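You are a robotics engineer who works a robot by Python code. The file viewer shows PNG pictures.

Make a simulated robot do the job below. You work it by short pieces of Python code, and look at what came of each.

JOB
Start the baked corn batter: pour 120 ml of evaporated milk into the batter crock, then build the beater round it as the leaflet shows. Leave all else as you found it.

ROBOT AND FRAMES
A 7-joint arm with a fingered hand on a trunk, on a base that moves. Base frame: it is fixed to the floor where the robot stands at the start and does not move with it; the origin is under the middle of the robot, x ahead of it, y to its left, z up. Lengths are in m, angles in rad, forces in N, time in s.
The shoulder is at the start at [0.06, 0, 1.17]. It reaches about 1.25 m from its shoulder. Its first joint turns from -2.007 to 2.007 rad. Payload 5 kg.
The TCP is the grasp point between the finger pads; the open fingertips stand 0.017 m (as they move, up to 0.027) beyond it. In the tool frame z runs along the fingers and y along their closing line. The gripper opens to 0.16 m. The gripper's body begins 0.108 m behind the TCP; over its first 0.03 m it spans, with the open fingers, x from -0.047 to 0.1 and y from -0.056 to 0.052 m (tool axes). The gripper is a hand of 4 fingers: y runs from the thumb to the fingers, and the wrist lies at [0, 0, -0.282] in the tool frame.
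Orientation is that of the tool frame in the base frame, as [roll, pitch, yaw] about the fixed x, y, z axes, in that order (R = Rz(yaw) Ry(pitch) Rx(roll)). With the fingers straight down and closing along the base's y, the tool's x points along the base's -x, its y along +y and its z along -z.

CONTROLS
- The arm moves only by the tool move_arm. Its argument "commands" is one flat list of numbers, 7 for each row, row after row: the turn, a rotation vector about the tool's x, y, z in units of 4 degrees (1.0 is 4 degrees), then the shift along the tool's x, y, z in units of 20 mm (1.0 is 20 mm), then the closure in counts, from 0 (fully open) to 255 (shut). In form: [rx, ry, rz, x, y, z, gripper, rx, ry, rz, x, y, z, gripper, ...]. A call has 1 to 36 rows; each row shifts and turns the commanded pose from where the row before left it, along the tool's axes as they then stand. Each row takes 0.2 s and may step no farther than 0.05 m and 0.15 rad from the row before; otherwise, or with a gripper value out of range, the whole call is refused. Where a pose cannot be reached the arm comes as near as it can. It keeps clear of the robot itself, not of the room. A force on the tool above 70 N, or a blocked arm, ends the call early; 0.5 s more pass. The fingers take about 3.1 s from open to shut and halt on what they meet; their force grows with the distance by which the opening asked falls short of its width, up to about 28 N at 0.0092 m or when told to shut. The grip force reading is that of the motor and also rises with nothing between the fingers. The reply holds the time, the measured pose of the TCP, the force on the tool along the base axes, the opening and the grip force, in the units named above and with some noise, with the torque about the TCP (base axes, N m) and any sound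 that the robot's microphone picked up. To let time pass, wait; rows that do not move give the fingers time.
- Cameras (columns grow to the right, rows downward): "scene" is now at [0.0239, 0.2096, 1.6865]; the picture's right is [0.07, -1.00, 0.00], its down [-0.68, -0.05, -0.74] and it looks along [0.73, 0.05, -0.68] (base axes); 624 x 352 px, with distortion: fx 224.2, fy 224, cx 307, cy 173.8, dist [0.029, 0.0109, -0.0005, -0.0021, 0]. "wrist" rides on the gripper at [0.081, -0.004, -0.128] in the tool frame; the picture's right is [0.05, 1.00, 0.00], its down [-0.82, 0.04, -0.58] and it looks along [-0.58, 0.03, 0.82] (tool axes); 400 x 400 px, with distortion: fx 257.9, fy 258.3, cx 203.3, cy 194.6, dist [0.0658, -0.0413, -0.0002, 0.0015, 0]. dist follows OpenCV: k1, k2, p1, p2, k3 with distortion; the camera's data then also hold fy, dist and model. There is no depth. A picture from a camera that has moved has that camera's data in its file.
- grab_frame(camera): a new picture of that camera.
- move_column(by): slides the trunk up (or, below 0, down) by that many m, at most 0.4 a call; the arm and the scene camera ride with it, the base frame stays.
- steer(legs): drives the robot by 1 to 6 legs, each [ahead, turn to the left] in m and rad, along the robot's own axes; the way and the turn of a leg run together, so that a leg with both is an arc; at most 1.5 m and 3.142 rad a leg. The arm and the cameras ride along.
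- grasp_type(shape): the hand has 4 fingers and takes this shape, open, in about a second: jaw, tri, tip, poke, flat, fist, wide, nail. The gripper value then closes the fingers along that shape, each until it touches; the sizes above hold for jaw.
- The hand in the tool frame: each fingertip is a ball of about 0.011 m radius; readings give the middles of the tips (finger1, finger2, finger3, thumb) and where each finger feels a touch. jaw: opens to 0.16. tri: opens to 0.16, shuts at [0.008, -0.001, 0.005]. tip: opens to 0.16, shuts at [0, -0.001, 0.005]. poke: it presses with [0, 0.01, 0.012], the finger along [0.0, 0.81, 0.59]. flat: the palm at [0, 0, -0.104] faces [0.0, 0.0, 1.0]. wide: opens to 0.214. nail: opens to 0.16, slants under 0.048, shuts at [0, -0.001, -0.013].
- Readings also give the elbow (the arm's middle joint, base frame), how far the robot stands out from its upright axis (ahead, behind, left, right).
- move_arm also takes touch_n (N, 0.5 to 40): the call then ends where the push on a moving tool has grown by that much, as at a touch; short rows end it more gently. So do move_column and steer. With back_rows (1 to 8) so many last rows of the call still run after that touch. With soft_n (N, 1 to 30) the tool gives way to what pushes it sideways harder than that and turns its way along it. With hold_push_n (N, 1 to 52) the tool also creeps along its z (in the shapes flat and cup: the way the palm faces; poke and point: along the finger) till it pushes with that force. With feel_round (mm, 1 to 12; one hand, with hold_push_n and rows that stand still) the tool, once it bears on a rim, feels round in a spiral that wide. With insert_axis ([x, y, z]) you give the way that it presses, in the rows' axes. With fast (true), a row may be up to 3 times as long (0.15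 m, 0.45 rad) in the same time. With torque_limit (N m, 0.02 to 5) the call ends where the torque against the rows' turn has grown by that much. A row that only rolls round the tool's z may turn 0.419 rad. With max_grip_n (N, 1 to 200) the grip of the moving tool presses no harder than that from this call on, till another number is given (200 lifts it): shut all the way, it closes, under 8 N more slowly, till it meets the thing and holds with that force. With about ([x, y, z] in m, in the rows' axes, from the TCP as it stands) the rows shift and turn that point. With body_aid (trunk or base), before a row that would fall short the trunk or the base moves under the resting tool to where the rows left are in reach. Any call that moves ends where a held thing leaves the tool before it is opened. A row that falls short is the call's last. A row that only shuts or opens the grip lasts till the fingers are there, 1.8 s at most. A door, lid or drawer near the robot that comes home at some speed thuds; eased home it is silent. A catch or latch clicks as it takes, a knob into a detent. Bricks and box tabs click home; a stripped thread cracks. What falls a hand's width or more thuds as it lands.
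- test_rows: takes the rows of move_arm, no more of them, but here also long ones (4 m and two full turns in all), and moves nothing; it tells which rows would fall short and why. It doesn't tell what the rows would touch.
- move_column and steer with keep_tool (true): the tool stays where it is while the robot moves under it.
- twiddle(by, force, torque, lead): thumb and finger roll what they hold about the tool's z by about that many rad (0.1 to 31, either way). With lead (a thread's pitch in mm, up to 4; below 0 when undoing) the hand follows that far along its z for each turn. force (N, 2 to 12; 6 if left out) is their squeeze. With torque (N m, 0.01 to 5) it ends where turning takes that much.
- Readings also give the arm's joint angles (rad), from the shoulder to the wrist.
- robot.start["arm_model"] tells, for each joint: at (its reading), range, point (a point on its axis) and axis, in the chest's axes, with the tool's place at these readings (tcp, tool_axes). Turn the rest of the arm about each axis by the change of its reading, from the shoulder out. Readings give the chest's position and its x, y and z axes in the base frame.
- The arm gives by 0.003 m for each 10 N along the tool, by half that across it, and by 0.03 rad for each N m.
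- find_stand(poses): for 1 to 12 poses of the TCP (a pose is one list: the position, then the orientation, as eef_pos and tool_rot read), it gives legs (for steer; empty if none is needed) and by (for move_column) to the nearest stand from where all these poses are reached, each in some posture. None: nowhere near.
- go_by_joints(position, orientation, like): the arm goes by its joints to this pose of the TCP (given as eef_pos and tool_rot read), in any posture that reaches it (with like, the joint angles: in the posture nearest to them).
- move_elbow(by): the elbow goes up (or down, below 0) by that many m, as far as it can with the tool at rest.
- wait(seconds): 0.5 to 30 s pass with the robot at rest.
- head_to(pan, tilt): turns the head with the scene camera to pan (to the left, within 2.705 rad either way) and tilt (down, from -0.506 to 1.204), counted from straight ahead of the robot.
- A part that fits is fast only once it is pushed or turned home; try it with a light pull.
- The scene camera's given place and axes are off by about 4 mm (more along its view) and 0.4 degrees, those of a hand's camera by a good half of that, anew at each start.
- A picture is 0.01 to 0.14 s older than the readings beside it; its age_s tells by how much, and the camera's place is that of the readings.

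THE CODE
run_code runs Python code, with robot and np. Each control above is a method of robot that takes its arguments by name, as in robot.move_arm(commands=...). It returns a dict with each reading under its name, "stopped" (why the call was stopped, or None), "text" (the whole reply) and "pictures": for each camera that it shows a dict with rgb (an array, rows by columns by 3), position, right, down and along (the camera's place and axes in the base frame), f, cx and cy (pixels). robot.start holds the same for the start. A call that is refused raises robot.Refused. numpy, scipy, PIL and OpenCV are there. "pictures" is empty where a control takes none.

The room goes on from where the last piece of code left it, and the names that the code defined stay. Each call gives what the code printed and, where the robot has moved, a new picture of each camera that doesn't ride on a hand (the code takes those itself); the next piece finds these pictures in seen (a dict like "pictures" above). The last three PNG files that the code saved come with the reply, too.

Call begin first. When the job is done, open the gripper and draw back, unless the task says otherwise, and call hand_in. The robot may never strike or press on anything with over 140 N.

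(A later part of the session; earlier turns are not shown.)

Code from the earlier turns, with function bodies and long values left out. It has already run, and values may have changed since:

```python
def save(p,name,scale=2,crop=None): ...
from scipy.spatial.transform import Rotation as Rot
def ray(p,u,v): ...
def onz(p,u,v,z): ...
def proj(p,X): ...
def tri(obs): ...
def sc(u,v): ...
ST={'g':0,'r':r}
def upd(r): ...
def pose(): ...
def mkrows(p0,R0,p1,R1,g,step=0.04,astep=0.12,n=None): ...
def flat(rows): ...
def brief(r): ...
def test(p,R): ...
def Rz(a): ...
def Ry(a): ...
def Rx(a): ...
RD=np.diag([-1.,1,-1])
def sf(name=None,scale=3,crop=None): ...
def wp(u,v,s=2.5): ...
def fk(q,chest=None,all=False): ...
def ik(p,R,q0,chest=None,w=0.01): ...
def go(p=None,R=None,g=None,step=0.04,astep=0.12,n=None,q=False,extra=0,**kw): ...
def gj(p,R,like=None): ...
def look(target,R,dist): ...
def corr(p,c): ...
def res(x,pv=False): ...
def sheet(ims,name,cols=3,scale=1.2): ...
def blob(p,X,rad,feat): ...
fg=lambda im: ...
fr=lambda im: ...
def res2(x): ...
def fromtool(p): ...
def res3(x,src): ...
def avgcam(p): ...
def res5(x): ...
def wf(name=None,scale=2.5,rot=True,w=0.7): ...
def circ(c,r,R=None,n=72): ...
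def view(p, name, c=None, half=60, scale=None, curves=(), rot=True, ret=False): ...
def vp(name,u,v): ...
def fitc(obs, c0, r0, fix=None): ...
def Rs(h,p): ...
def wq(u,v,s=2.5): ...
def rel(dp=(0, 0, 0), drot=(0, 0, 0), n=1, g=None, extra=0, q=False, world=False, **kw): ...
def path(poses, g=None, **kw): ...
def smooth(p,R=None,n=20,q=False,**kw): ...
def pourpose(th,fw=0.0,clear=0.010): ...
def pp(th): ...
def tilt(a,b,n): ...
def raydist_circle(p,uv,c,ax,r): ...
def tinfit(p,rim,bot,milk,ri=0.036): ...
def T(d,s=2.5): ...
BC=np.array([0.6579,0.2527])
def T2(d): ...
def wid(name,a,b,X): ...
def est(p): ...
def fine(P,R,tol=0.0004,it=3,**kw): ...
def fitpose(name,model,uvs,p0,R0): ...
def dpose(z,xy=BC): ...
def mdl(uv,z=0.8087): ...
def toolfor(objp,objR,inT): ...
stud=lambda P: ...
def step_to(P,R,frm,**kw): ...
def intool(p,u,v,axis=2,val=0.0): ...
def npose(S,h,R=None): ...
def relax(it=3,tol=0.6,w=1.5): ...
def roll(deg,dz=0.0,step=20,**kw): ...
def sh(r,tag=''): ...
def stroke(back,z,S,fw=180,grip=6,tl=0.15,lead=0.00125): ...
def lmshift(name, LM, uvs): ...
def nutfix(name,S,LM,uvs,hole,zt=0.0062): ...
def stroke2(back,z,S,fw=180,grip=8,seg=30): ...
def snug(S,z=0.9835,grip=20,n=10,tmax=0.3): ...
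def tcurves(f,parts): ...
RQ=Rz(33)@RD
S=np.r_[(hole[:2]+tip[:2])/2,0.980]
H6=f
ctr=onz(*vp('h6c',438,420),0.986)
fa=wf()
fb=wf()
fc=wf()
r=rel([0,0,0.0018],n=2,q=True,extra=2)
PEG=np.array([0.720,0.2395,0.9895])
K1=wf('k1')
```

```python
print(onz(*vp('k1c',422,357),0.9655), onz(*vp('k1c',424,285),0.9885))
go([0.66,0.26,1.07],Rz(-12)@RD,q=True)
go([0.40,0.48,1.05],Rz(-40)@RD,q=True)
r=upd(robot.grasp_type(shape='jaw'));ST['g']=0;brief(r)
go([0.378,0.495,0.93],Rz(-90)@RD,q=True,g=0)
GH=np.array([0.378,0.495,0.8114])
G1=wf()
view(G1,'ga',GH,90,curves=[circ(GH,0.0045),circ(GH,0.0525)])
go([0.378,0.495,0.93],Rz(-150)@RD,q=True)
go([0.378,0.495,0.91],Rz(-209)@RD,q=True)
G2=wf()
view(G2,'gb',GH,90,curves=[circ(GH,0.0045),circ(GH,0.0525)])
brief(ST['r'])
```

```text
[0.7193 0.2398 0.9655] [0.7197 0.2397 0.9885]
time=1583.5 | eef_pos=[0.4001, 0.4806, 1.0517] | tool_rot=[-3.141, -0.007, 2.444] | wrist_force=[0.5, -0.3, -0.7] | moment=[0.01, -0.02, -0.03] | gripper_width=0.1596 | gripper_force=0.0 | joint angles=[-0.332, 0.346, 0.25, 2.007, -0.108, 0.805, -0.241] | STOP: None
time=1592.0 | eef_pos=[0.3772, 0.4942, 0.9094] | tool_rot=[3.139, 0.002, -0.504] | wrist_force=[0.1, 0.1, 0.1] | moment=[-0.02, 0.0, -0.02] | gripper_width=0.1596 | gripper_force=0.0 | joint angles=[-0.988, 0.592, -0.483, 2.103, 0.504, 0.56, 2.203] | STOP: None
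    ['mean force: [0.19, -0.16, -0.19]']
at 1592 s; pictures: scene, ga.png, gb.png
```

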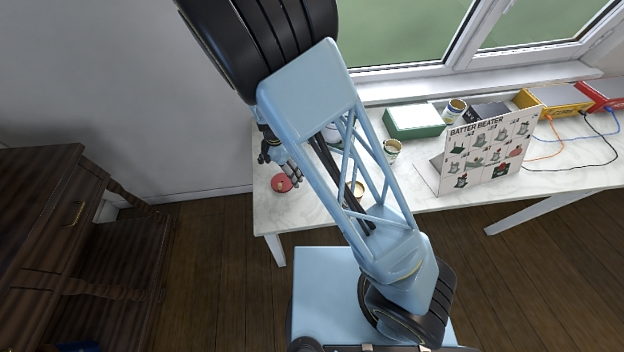

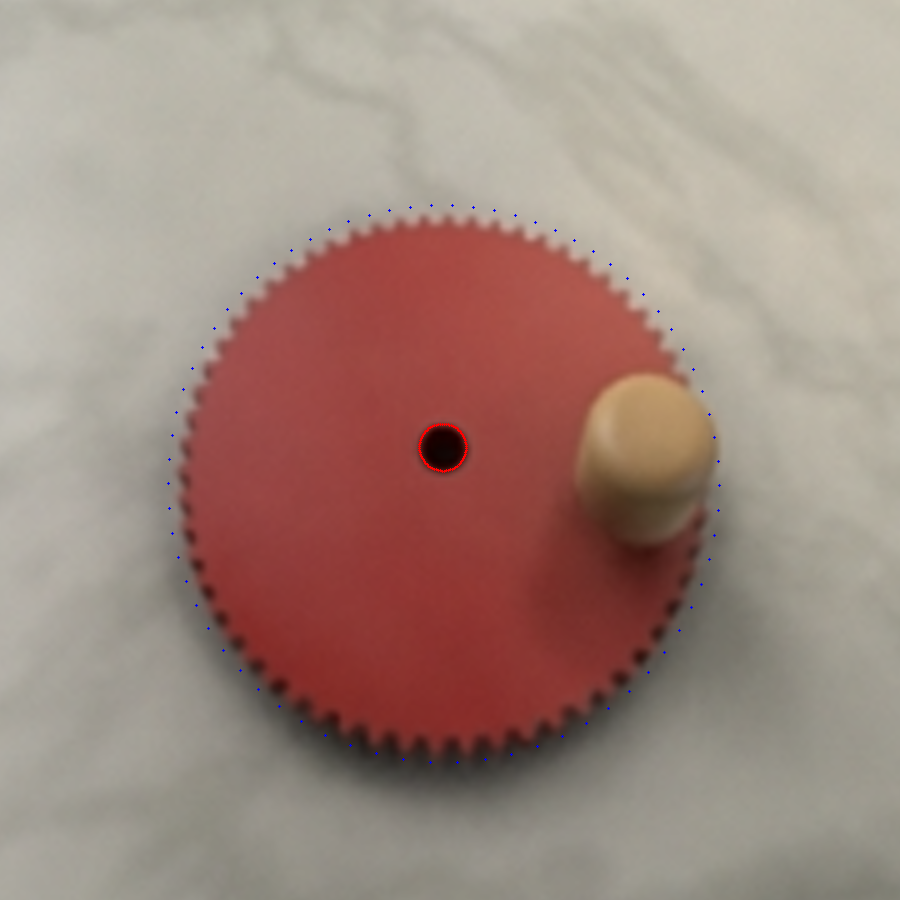

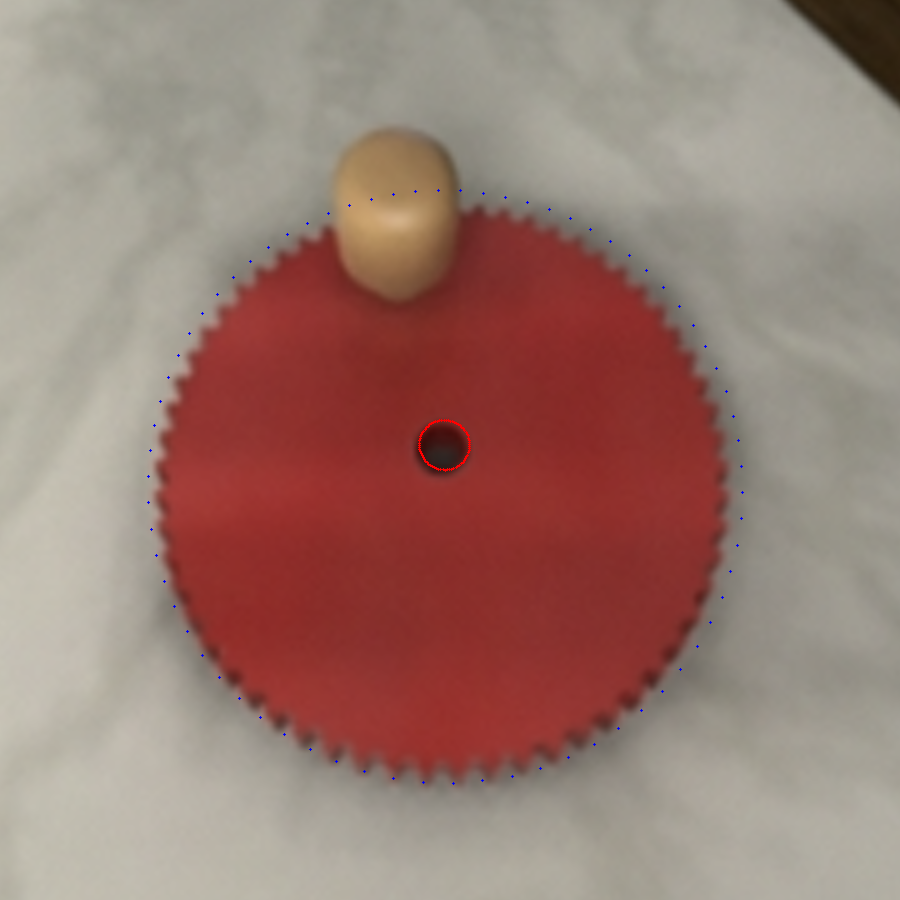

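```python
X,e=tri([vp('ga',443,447),vp('gb',443,449)]);print(X,e)
GH=np.array([X[0],X[1],0.8114]);print(onz(*vp('ga',443,447),0.8114),onz(*vp('gb',443,449),0.8114))
GH=(onz(*vp('ga',443,447),0.8114)+onz(*vp('gb',443,449),0.8114))/2
RG=Rz(-196)@RD
P=GH-RG@np.array([0,-0.001,0]);P[2]=0.90
go(P,RG,g=55,q=True,extra=2)
P[2]=0.7994+0.0185+0.01
go(P,RG,n=16,q=True,touch_n=4)
f=wf('gc0');print(est(f)[0],P,ST['r']['fingertips'],ST['r']['gripper_width'])
view(f,'gc',GH,130,curves=[circ(GH,0.0047),circ(GH,0.0505)])
```

```text
[0.3781 0.4946 0.8099] [0.0001, 0.0001]
[0.3779 0.495  0.8114] [0.3787 0.4944 0.8114]
[0.3782 0.493  0.8269] [0.378  0.4938 0.8279] [[0.0302, 0.0739, 0.0075], [-0.0002, 0.0739, 0.0061], [-0.0303, 0.0742, 0.0062], [-0.0002, -0.0755, 0.0049]] 0.1256
at 1598 s; pictures: scene, gc0.png, gc.png
```

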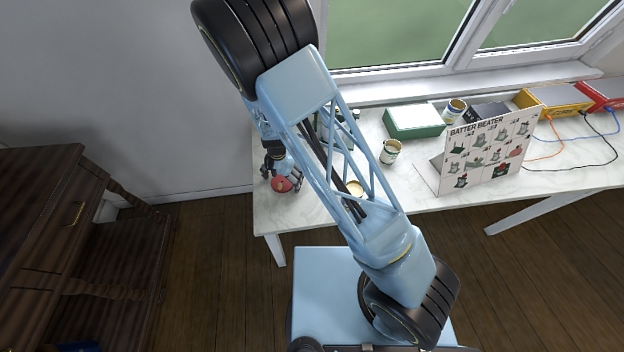

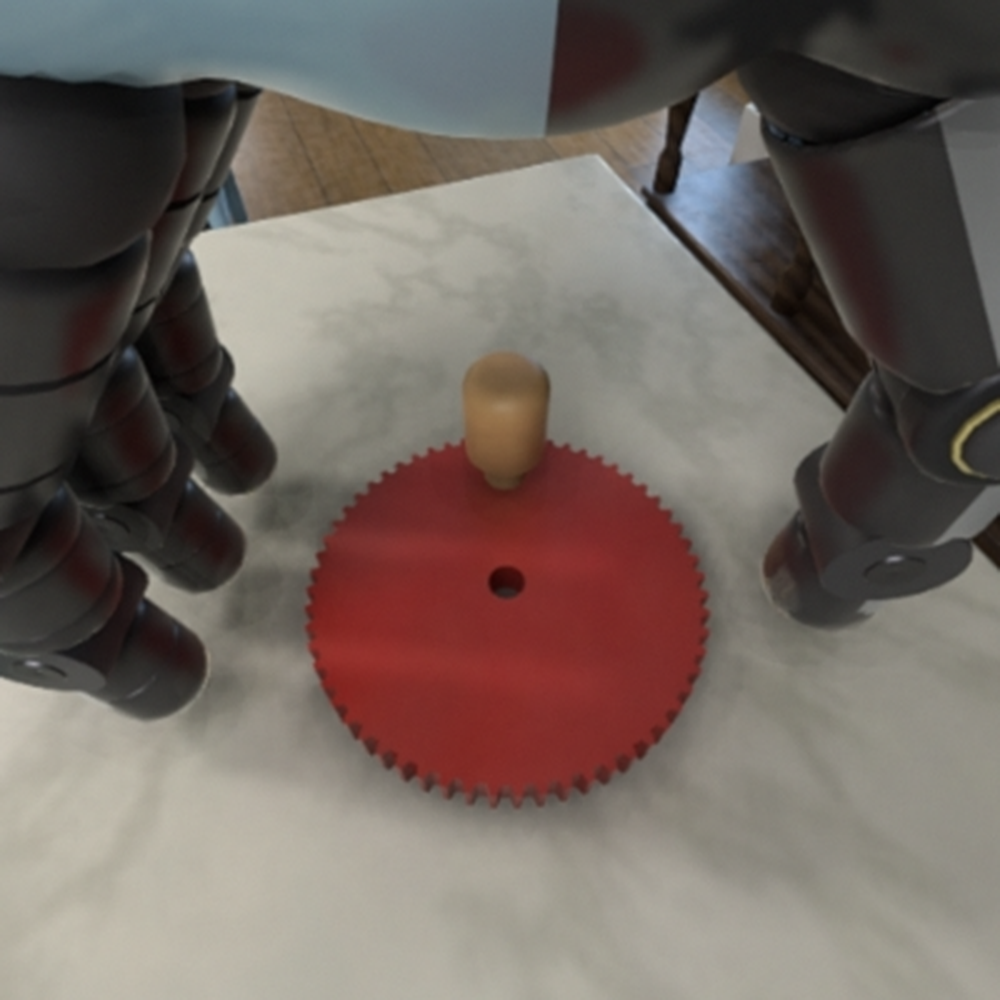

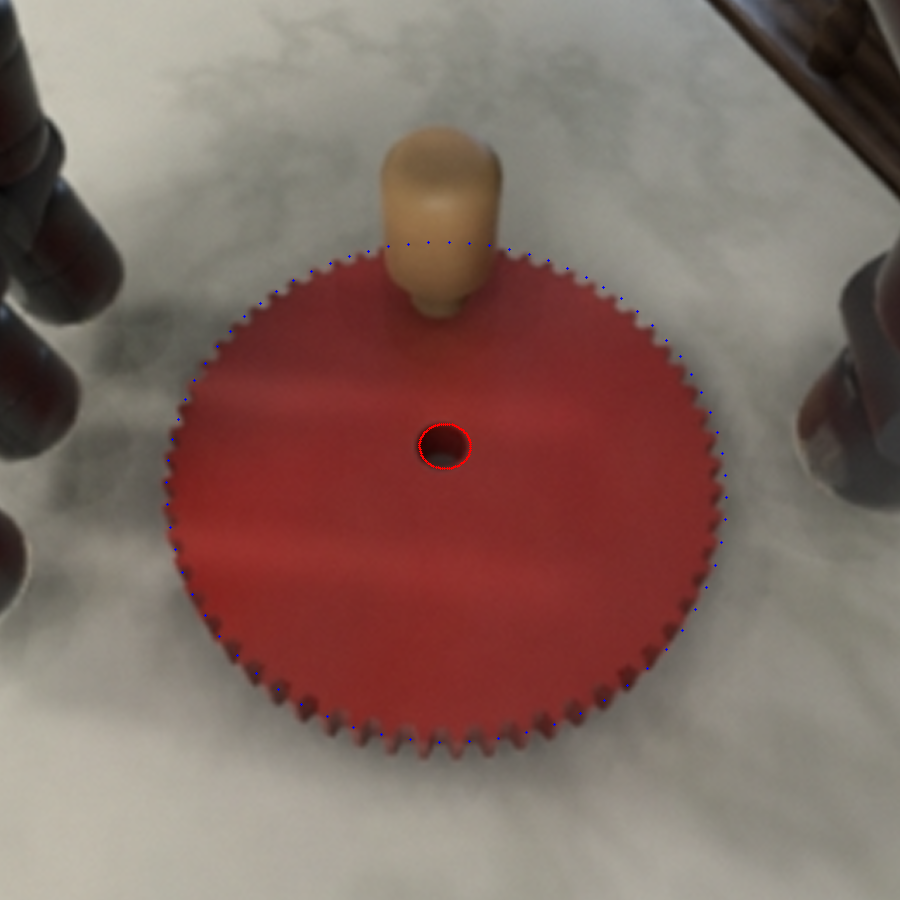

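```python
c=intool(*vp('gc',443,447),2,0.8269-0.8110);print(c)
rel([c[0],c[1]+0.001,0],q=True,n=2,g=72)
r=rel([0,0,0.014],n=14,touch_n=2.5)
r=rel(g=255,extra=6,max_grip_n=7,hold_push_n=3)
f=wf('gc0');print(est(f)[0],ST['r']['fingertips'],ST['r']['gripper_width'],ST['r'].get('touch'),ST['r']['mean force'])
view(f,'gc',GH,130,curves=[circ(GH,0.0047),circ(GH,0.0505)])
```

```text
[-0.0003 -0.0015  0.0159]
time=1601.9 | eef_pos=[0.3781, 0.4954, 0.8181] | tool_rot=[3.134, -0.002, -0.279] | wrist_force=[0.1, 0.0, 2.0] | moment=[-0.1, 0.05, 0.0] | gripper_width=0.1149 | gripper_force=0.0 | joint angles=[-0.85, 0.737, -0.311, 2.089, 0.545, 0.398, 1.946] | STOP: stopped in row 12: the force on the tool changed by as much as was asked; the commanded pose now lies on the row's line, as far along as the tool got
    ['touch: [[0.0297, 0.0718, 0.0182], [0.0003, 0.0731, 0.0187], [-0.0314, 0.0724, 0.018], -]', "joints allow a turn about the tool's z of: [1.571, -6.283]", "stopped in row 12: the force on the tool changed by as much as was asked; the commanded pose now lies on the row's line, as far along as the tool got"]
time=1604.7 | eef_pos=[0.3776, 0.4949, 0.8189] | tool_rot=[3.138, -0.001, -0.279] | wrist_force=[-0.9, -0.5, 1.3] | moment=[-0.14, 0.01, 0.01] | gripper_width=0.087 | gripper_force=7.0 | joint angles=[-0.845, 0.733, -0.309, 2.091, 0.546, 0.398, 1.943] | STOP: None
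    ['mean force: [0.16, -0.53, 3.31]', 'touch: [[0.0292, 0.045, 0.0115], [0.0025, 0.0481, 0.0065], [-0.0249, 0.0428, 0.0094], [-0.0017, -0.0501, 0.0058]]', "joints allow a turn about the tool's z of: [1.571, -6.283]"]
[0.3781 0.4946 0.8187] [[0.0301, 0.049, 0.006], [-0.0007, 0.0568, 0.0071], [-0.0301, 0.0482, 0.0057], [0.0, -0.0602, 0.0048]] 0.087 [[0.0286, 0.0433, 0.0115], [0.0015, 0.0489, 0.0069], [-0.0247, 0.0433, 0.0091], [-0.0023, -0.0504, 0.0073]] [0.09, -0.54, 1.22]
at 1605 s; pictures: scene, gc0.png, gc.png
```

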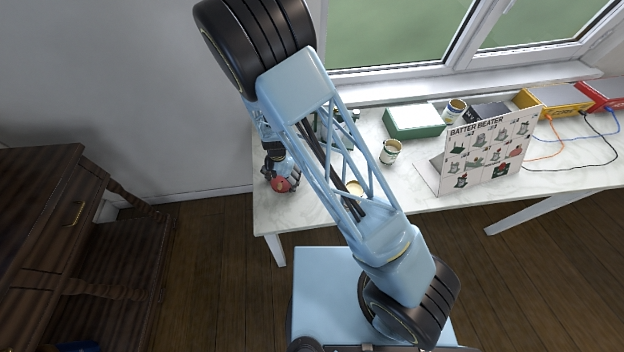

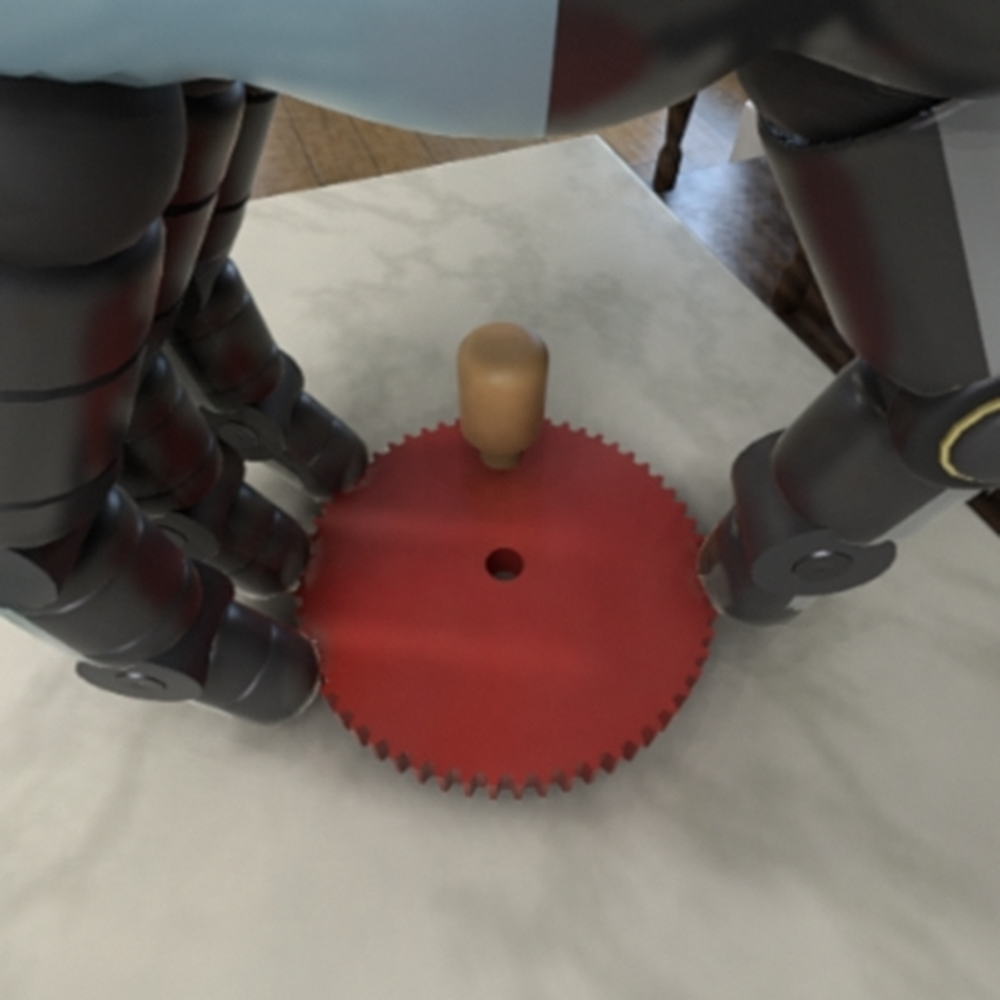

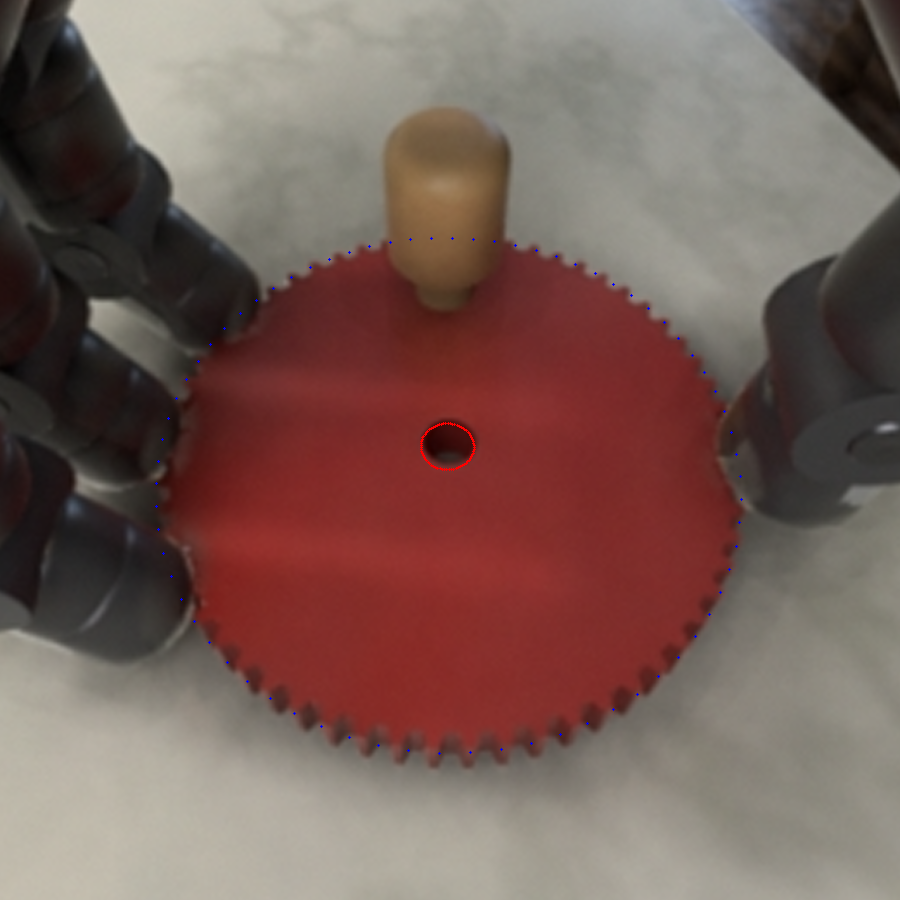

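```python
r=rel([0,0,0],q=True,extra=3,max_grip_n=12,hold_push_n=3);sh(r)
fa=wf()
r=rel([0,0,-0.005],n=5,q=True,extra=3);sh(r);print(r.get('touch'))
r=upd(robot.wait(seconds=2));sh(r);print(r.get('touch'))
fb=wf();print(est(fa)[0],est(fb)[0])
sheet([view(fa,'a',[198,160],110,ret=True),view(fb,'b',[198,160],110,ret=True)],'lift',2,0.8)
```

```text
[0.3776, 0.4947, 0.8189] 163.9 [-0.05, -1.0, 2.88] [-0.15, 0.02, -0.01] 0.0862 []
 [0.3778, 0.4949, 0.8244] 164.0 [0.26, -1.36, 3.58] [0.23, -0.1, -0.02] 0.0833 []
[[0.0276, 0.0395, 0.0068], [0.0022, 0.0469, 0.007], [-0.0254, 0.0406, 0.0069], [-0.0013, -0.0513, 0.0135]]
 [0.3778, 0.4949, 0.8243] 164.0 [0.35, -2.13, 3.98] [0.24, -0.09, -0.04] 0.0835 []
[[0.0269, 0.0383, 0.0072], [0.0023, 0.0472, 0.0067], [-0.0245, 0.0403, 0.007], [-0.0009, -0.0512, 0.0127]]
[0.378  0.4945 0.8186] [0.3789 0.4941 0.8241]
at 1612 s; pictures: scene, lift.png
```

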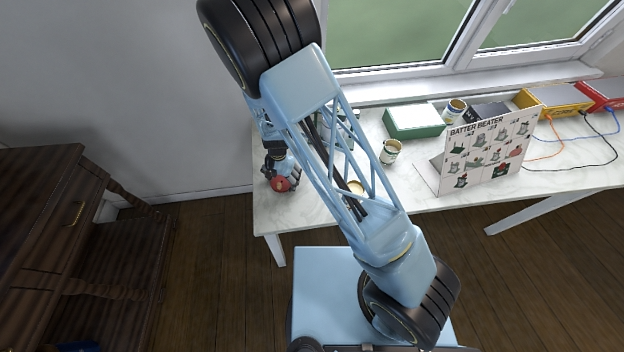

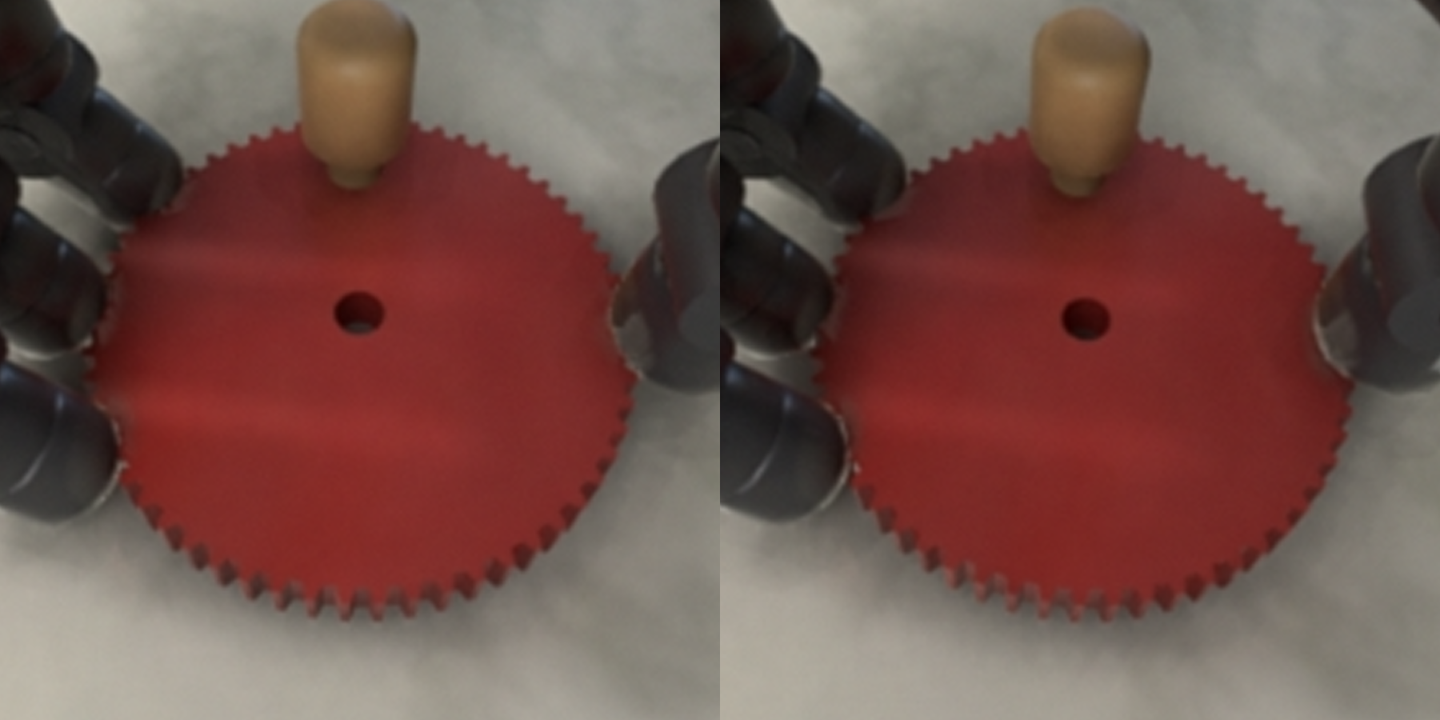

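```python
r=rel([0,0,0.0045],n=5,q=True,max_grip_n=4,touch_n=5);sh(r)
r=rel(g=72,extra=4,q=True);sh(r)
rel([0,0,-0.005],n=2,q=True)
RG2=RG@Rx(-2.0)
print(RG2@np.array([0,-0.06,0]),RG2@np.array([0,0.06,0]))
p0,_=pose()
P=GH-RG@np.array([0,-0.001,0]);P[2]=p0[2]
go(P,RG2,q=True,n=3)
r=rel([0,0,0.009],n=9,touch_n=2.5)
f=wf();print(est(f)[0],ST['r']['fingertips'],ST['r'].get('touch'),ST['r']['mean force'],ST['r']['moment'])
view(f,'gc',GH,130,curves=[circ(GH,0.0047),circ(GH,0.0505)])
```

```text
time=1613.2 | eef_pos=[0.3793, 0.4942, 0.824] | tool_rot=[-3.126, 0.0, -0.284] | wrist_force=[-0.5, -1.7, 3.3] | moment=[0.2, -0.05, 0.02] | gripper_width=0.0836 | gripper_force=4.5 | joint angles=[-0.826, 0.717, -0.291, 2.101, 0.557, 0.386, 1.925] | STOP: stopped in row 5: the force on the tool changed by as much as was asked; the commanded pose now lies on the row's line, as far along as the tool got
    ['touch: [[0.0268, 0.0386, 0.006], [0.0016, 0.047, 0.0069], [-0.0244, 0.0396, 0.0073], [-0.0012, -0.0505, 0.0126]]', "joints allow a turn about the tool's z of: [1.571, -6.283]", "stopped in row 5: the force on the tool changed by as much as was asked; the commanded pose now lies on the row's line, as far along as the tool got"]
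 [0.3793, 0.4942, 0.824] 163.7 [-0.5, -1.7, 3.3] [0.2, -0.05, 0.02] 0.0836 ["stopped in row 5: the force on the tool changed by as much as was asked; the commanded pose now lies on the row's line, as far along as the tool got"]
 [0.3776, 0.4938, 0.8226] 164.0 [0.0, -0.22, 0.96] [0.01, 0.0, 0.0] 0.1161 []
[ 0.0165  0.0576 -0.0021] [-0.0165 -0.0576  0.0021]
time=1620.3 | eef_pos=[0.3792, 0.4925, 0.82] | tool_rot=[3.11, -0.002, -0.279] | wrist_force=[-1.3, 0.4, 0.3] | moment=[0.04, -0.03, -0.01] | gripper_width=0.1161 | gripper_force=0.1 | joint angles=[-0.88, 0.744, -0.344, 2.077, 0.525, 0.428, 1.97] | STOP: stopped in row 9: the force on the tool changed by as much as was asked; the commanded pose now lies on the row's line, as far along as the tool got
    ['touch: [-, -, -, [-0.0018, -0.0778, 0.0166]]', "joints allow a turn about the tool's z of: [1.571, -6.283]", "stopped in row 9: the force on the tool changed by as much as was asked; the commanded pose now lies on the row's line, as far along as the tool got"]
[0.3793 0.4924 0.8187] [[0.03, 0.0682, 0.0069], [0.0005, 0.0686, 0.0072], [-0.0302, 0.0678, 0.0072], [0.0003, -0.0704, 0.0039]] [None, None, None, [-0.0015, -0.0777, 0.0168]] [0.34, -0.27, 1.05] [0.07, -0.02, -0.01]
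at 1621 s; pictures: scene, gc.png
```

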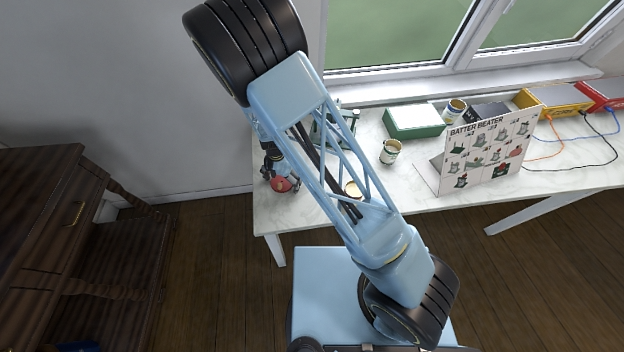

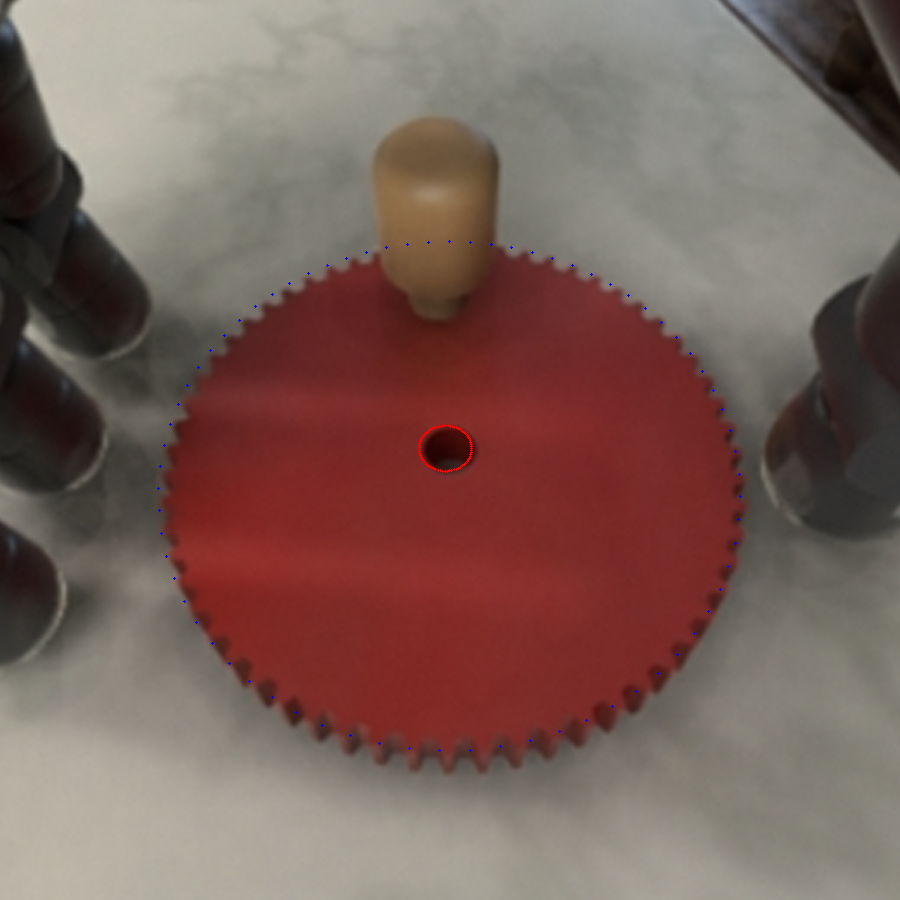

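```python
c=intool(*vp('gc',450,450),2,0.0075);print(c)
rel([0,0,-0.003],q=True,n=1)
rel([c[0],c[1]+0.001,0],[1.0,0,0],q=True,n=2)
r=rel([0,0,0.007],n=7,touch_n=3,q=True)
r=rel([0,0,0],extra=4,hold_push_n=6,q=True);sh(r);print(r.get('touch'))
r=rel(g=255,extra=8,max_grip_n=7,hold_push_n=6,q=True);sh(r);print(r.get('touch'),r['fingertips'])
r=rel(g=255,extra=4,hold_push_n=6,q=True);sh(r);print(r.get('touch'),r['fingertips'])
fa=wf();print(est(fa)[0],np.degrees(Rot.from_matrix(RG.T@est(fa)[1]).as_rotvec()),ST['r'].get('touch'),ST['r']['mean force'],ST['r']['moment'])
view(fa,'gc',GH,130,curves=[circ(GH,0.0047),circ(GH,0.0505)])
```

```text
[-0.0014 -0.0031  0.0075]
time=1624.3 | eef_pos=[0.3783, 0.4969, 0.8183] | tool_rot=[3.127, 0.004, -0.279] | wrist_force=[0.3, 1.2, 0.3] | moment=[0.02, 0.01, -0.02] | gripper_width=0.1162 | gripper_force=0.0 | joint angles=[-0.864, 0.74, -0.325, 2.08, 0.539, 0.415, 1.957] | STOP: stopped in row 7: the force on the tool changed by as much as was asked; the commanded pose now lies on the row's line, as far along as the tool got
    ['touch: [-, -, -, [0.0043, -0.079, 0.0166]]', "joints allow a turn about the tool's z of: [1.571, -6.283]", "stopped in row 7: the force on the tool changed by as much as was asked; the commanded pose now lies on the row's line, as far along as the tool got"]
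 [0.3785, 0.4968, 0.818] 164.0 [-0.83, -0.26, 4.52] [0.2, -0.1, 0.05] 0.1161 []
[[0.0329, 0.0722, 0.0181], [0.0014, 0.0734, 0.0186], [-0.0281, 0.0725, 0.0179], [0.0007, -0.0776, 0.0177]]
 [0.3782, 0.4958, 0.8178] 164.1 [-0.23, -0.04, 6.1] [0.06, -0.01, -0.03] 0.0872 []
[[0.0296, 0.046, 0.0138], None, [-0.0283, 0.0464, 0.0148], [0.0001, -0.062, 0.0116]] [[0.03, 0.049, 0.006], [-0.0011, 0.0569, 0.0064], [-0.0296, 0.0465, 0.0061], [0.0008, -0.0626, 0.0038]]
 [0.3774, 0.496, 0.8176] 163.9 [-0.57, 0.16, 6.66] [-0.06, -0.01, -0.04] 0.0859 []
[[0.029, 0.0452, 0.0122], [0.0009, 0.0474, 0.0074], [-0.0255, 0.0427, 0.0112], [-0.001, -0.0546, 0.0076]] [[0.0304, 0.0485, 0.0063], [0.0, 0.0556, 0.0057], [-0.0296, 0.0465, 0.0061], [0.0005, -0.0599, 0.0042]]
[0.3783 0.4953 0.8173] [-1.0687 -0.087   0.0854] [[0.0287, 0.0454, 0.0135], [0.0005, 0.0473, 0.0071], [-0.0258, 0.0425, 0.0107], [-0.0016, -0.0548, 0.0088]] [-1.02, 0.02, 6.21] [-0.04, -0.04, 0.0]
at 1630 s; pictures: scene, gc.png
```

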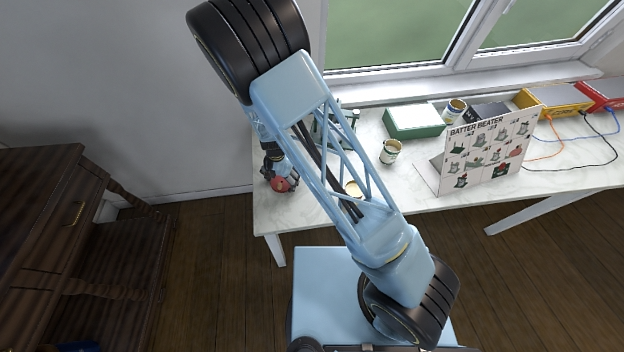

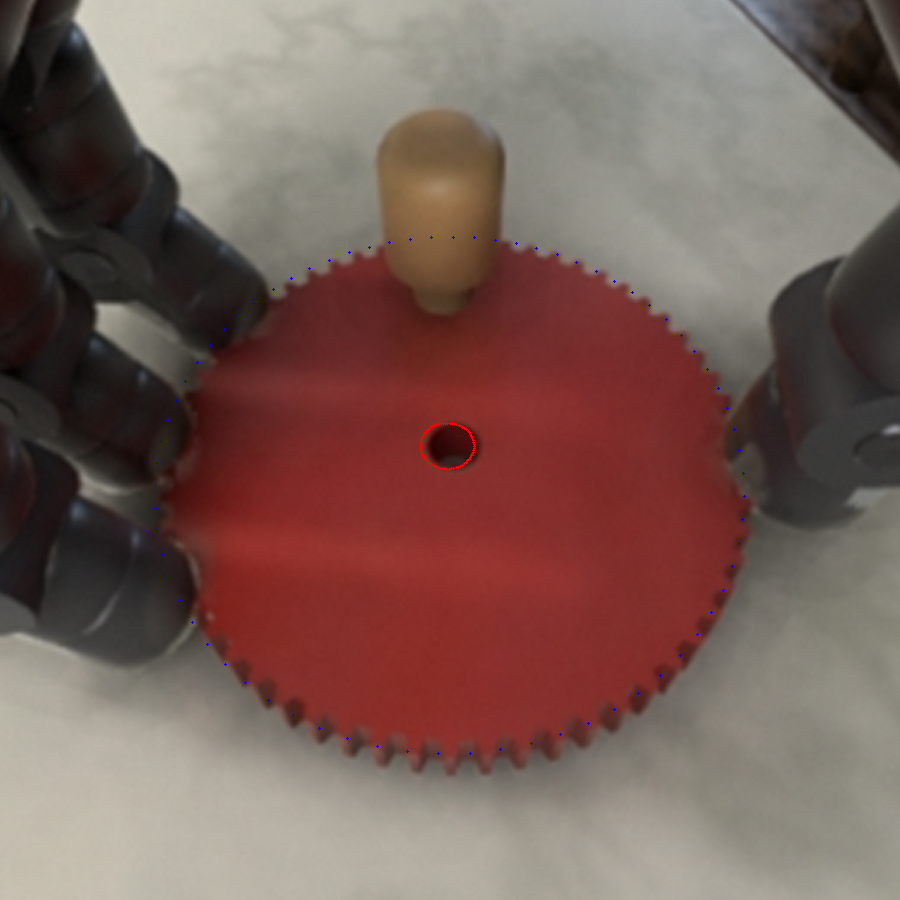

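```python
r=rel([0,0,0],q=True,extra=4,max_grip_n=10,hold_push_n=6);sh(r);print(r.get('touch'))
for i in range(3):
    r=rel([0,0,-0.0025],n=3,q=True,extra=3);sh(r,i);print(r.get('touch'))
    if r['touch'][3] and r['touch'][3][2]>0.009 and r['mean force'][2]>1 and i>0: break
r=upd(robot.wait(seconds=3));sh(r);print(r.get('touch'))
fb=wf();print(est(fa)[0],est(fb)[0])
sheet([view(fa,'a',[198,160],110,ret=True),view(fb,'b',[198,160],110,ret=True)],'lift',2,0.8)
```

```text
[0.3775, 0.4961, 0.8174] 163.9 [-0.56, -0.02, 5.38] [0.05, 0.05, -0.01] 0.0857 []
[[0.0284, 0.0421, 0.0092], [0.002, 0.0493, 0.0076], [-0.0263, 0.0433, 0.0103], [-0.001, -0.0537, 0.0081]]
0 [0.3772, 0.4967, 0.8177] 164.0 [0.49, 0.05, 0.84] [0.04, 0.01, -0.02] 0.0858 []
[[0.0267, 0.0392, 0.0066], [0.0015, 0.048, 0.0061], [-0.0253, 0.0409, 0.008], [-0.0004, -0.0522, 0.0059]]
1 [0.3775, 0.4968, 0.8201] 164.0 [-0.07, -0.32, -2.68] [-0.01, 0.02, 0.0] 0.0858 []
[[0.0271, 0.0401, 0.0061], [0.001, 0.0477, 0.007], [-0.0253, 0.0393, 0.0073], [-0.0014, -0.0492, 0.0058]]
2 [0.3773, 0.4962, 0.8212] 164.0 [-0.2, -0.26, -2.33] [0.0, 0.0, 0.0] 0.0858 []
[[0.0269, 0.0403, 0.006], [0.0005, 0.0478, 0.0075], [-0.0245, 0.0405, 0.0068], [-0.0025, -0.0501, 0.0053]]
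 [0.3772, 0.4962, 0.8212] 164.0 [0.0, 0.11, -2.46] [0.02, -0.04, -0.02] 0.0858 []
[[0.027, 0.0403, 0.0053], [0.001, 0.0477, 0.0064], [-0.0247, 0.0394, 0.0072], [-0.0022, -0.049, 0.0052]]
[0.3783 0.4953 0.8173] [0.378  0.4957 0.8213]
at 1639 s; pictures: scene, lift.png
```

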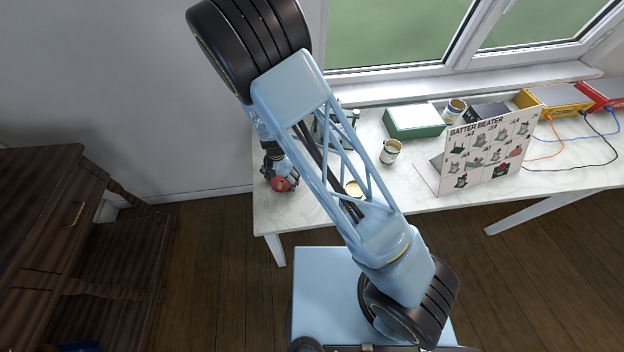

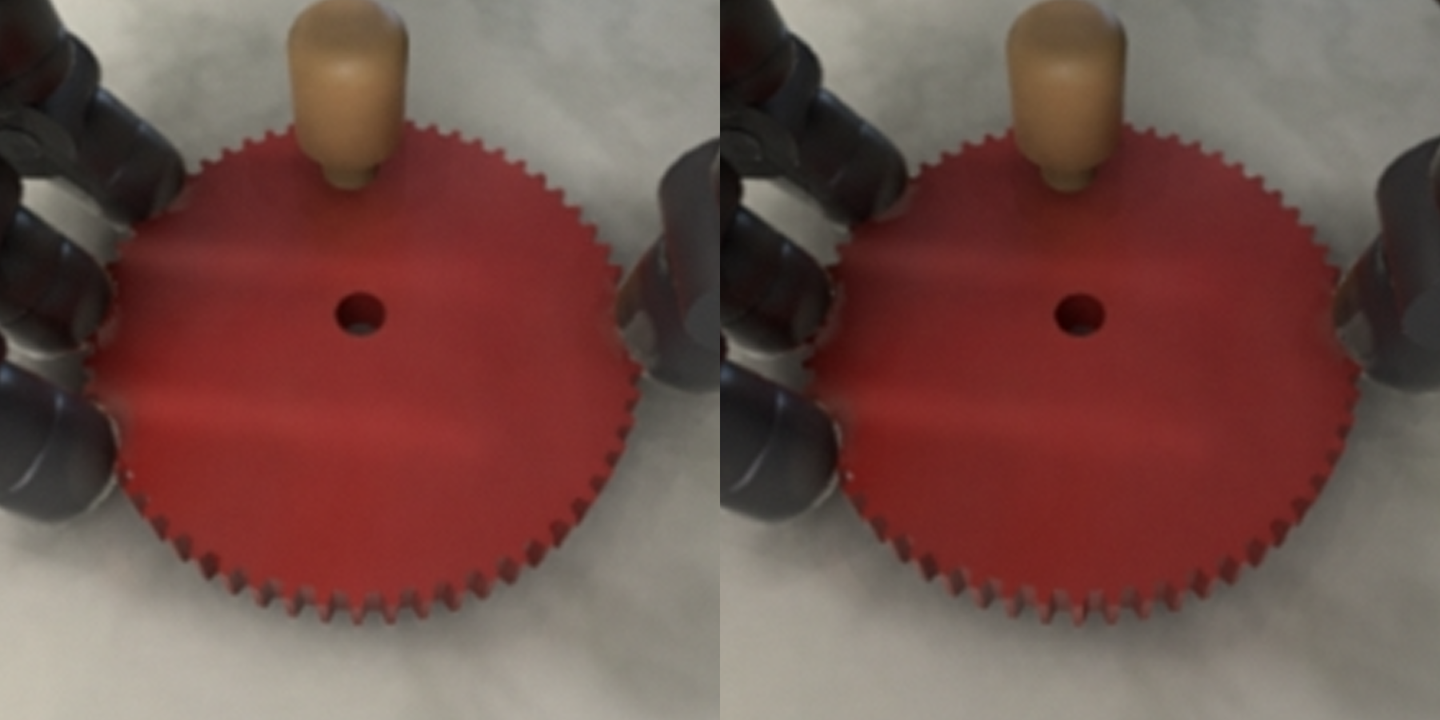

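```python
r=rel([0,0,0],q=True,extra=4,max_grip_n=15);sh(r);print(r.get('touch'))
fa=wf()
r=upd(robot.wait(seconds=20));sh(r);print(r.get('touch'))
fb=wf();print(est(fa)[0],est(fb)[0])
def gearfit(f):
    im=f['rgb'].astype(float);m=((im[...,0]-im[...,1])>45)&(im[...,0]>1.9*im[...,1])
    ys,xs=np.nonzero(m);return xs.mean().round(2),ys.mean().round(2),m.sum()
print(gearfit(fa),gearfit(fb))
sheet([view(fa,'a',[198,160],110,ret=True),view(fb,'b',[198,160],110,ret=True)],'lift',2,0.8)
```

```text
[0.3772, 0.4962, 0.8212] 164.0 [-0.08, -0.09, -2.04] [0.02, -0.04, -0.01] 0.0856 []
[[0.027, 0.0397, 0.0066], [0.0007, 0.0477, 0.0066], [-0.0251, 0.0401, 0.0074], [-0.0017, -0.0496, 0.0062]]
 [0.3772, 0.4962, 0.8212] 164.0 [-0.01, 0.02, -2.37] [-0.02, 0.0, 0.02] 0.0855 []
[[0.0267, 0.0397, 0.0058], [0.0005, 0.0476, 0.007], [-0.0249, 0.0407, 0.0069], [-0.0011, -0.049, 0.006]]
[0.378  0.4957 0.8213] [0.378  0.4956 0.8213]
(np.float64(195.21), np.float64(154.55), np.int64(17772)) (np.float64(194.4), np.float64(153.55), np.int64(17218))
at 1661 s; pictures: scene, lift.png
```

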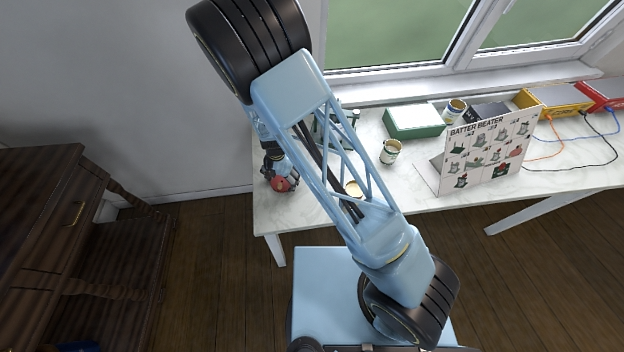

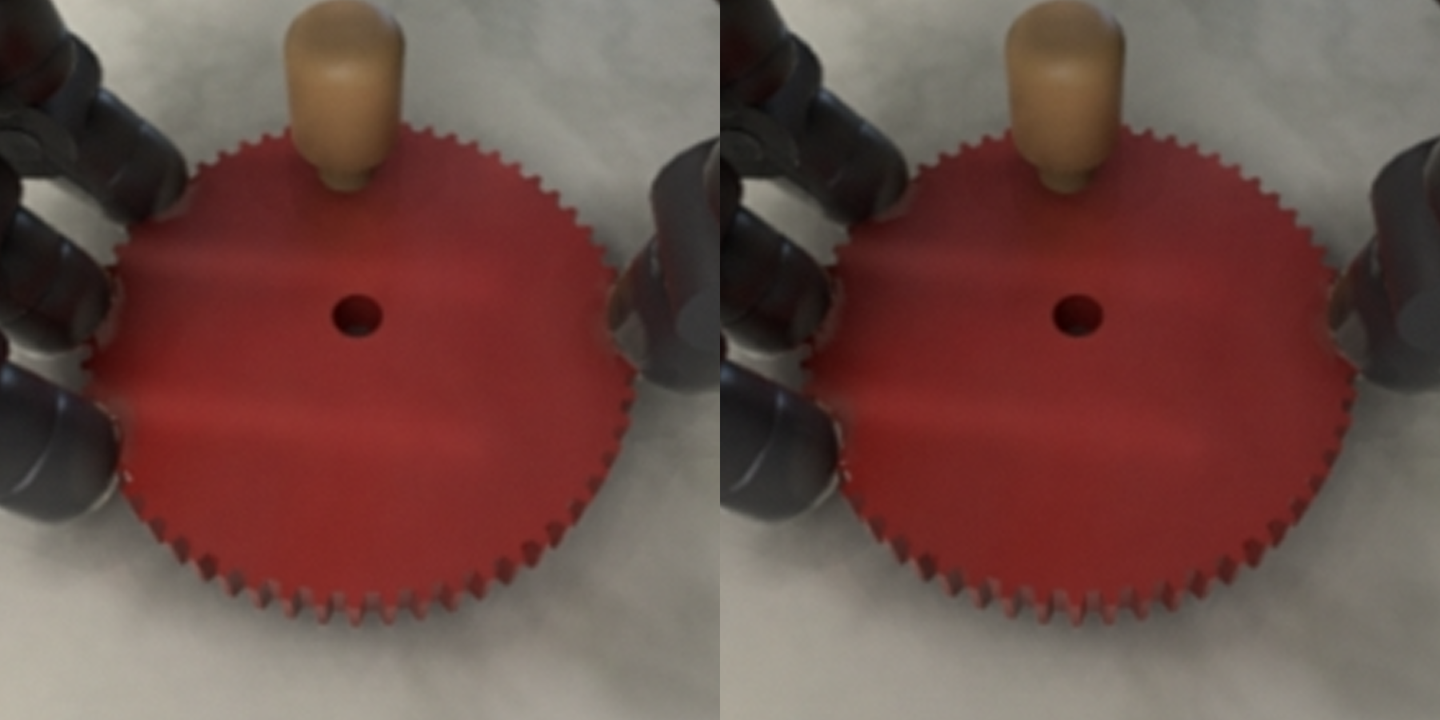

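```python
TL=Rx(-1.07)
smooth([0.378,0.4956,0.835],Rz(-196)@RD@TL,n=6,q=True)
r=smooth([0.40,0.48,0.835],Rz(-104)@RD@TL,n=26,q=True);sh(r)
r=smooth([0.44,0.46,0.835],Rz(-12)@RD@TL,n=26,q=True);brief(r)
fb=wf();sh(ST['r']);print(ST['r'].get('touch'))
sheet([view(fa,'a',[198,160],110,ret=True),view(fb,'b',[198,160],110,ret=True)],'lift',2,0.8)
```

```text
[0.4003, 0.48, 0.8361] -104.4 [0.7, 0.9, -2.2] [0.0, -0.02, -0.01] 0.0855 []
time=1673.3 | eef_pos=[0.4394, 0.4603, 0.8346] | tool_rot=[3.124, -0.007, 2.933] | wrist_force=[0.4, 0.1, -2.3] | moment=[-0.02, 0.02, 0.01] | gripper_width=0.0855 | gripper_force=14.6 | joint angles=[-0.126, 0.757, 0.428, 2.009, -0.6, 0.492, -0.384] | STOP: None
    ['touch: [[0.027, 0.0397, 0.0068], [0.0008, 0.0487, 0.0073], [-0.025, 0.0405, 0.0072], [-0.0008, -0.049, 0.0061]]', "joints allow a turn about the tool's z of: [4.887, -3.142]"]
 [0.4395, 0.4605, 0.8347] -11.6 [0.06, 0.21, -2.41] [0.02, 0.0, 0.0] 0.0855 []
[[0.027, 0.0398, 0.0074], [0.0013, 0.0474, 0.0076], [-0.0248, 0.0399, 0.0076], [-0.0006, -0.0483, 0.006]]
at 1674 s; pictures: scene, lift.png
```

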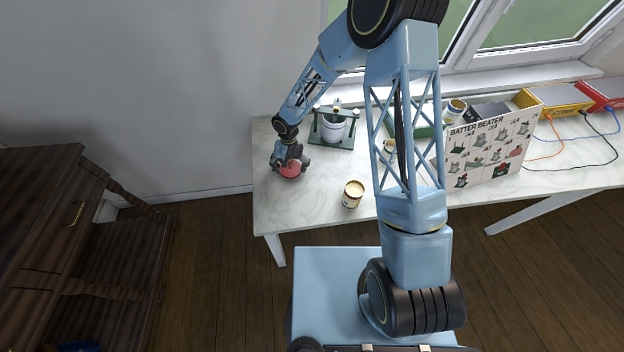

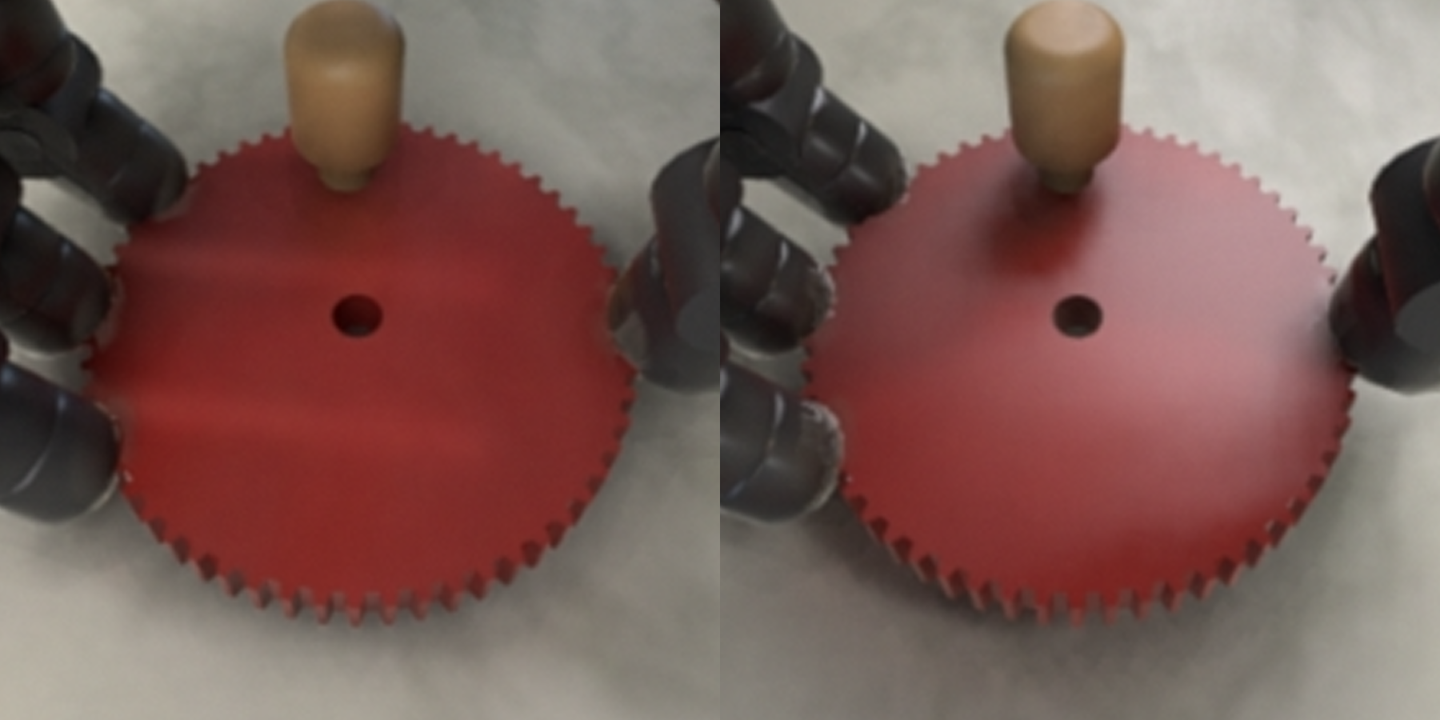

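```python
view(fb,'hh',[198,172],20)
RT=Rz(-12)@RD@TL
PEG=np.array([0.7195,0.2398,0.9885])
test([0.7195,0.2398,1.025],RT)
r=smooth([0.44,0.46,1.03],RT,n=18,q=True);sh(r)
r=smooth([0.7195,0.2408,1.025],RT,n=26,q=True);sh(r);print(r.get('touch'))
M1=wf('m1');print(est(M1)[0])
```

```text
every row is in reach
fingertips at the last pose, as now bent (base frame): [[0.699, 0.292, 1.021], [0.73, 0.293, 1.022], [0.757, 0.277, 1.022], [0.706, 0.181, 1.021]]
 [0.439, 0.461, 1.0316] -12.0 [-0.5, 0.3, -1.7] [0.01, 0.0, 0.04] 0.0855 []
 [0.7195, 0.2382, 1.023] -12.0 [-0.2, -0.8, -2.9] [0.03, 0.0, -0.01] 0.0857 []
[[0.0268, 0.0401, 0.0069], [0.0012, 0.0478, 0.0071], [-0.0248, 0.04, 0.0082], [-0.001, -0.049, 0.0056]]
[0.7189 0.2386 1.0235]
at 1684 s; pictures: scene, hh.png, m1.png
```

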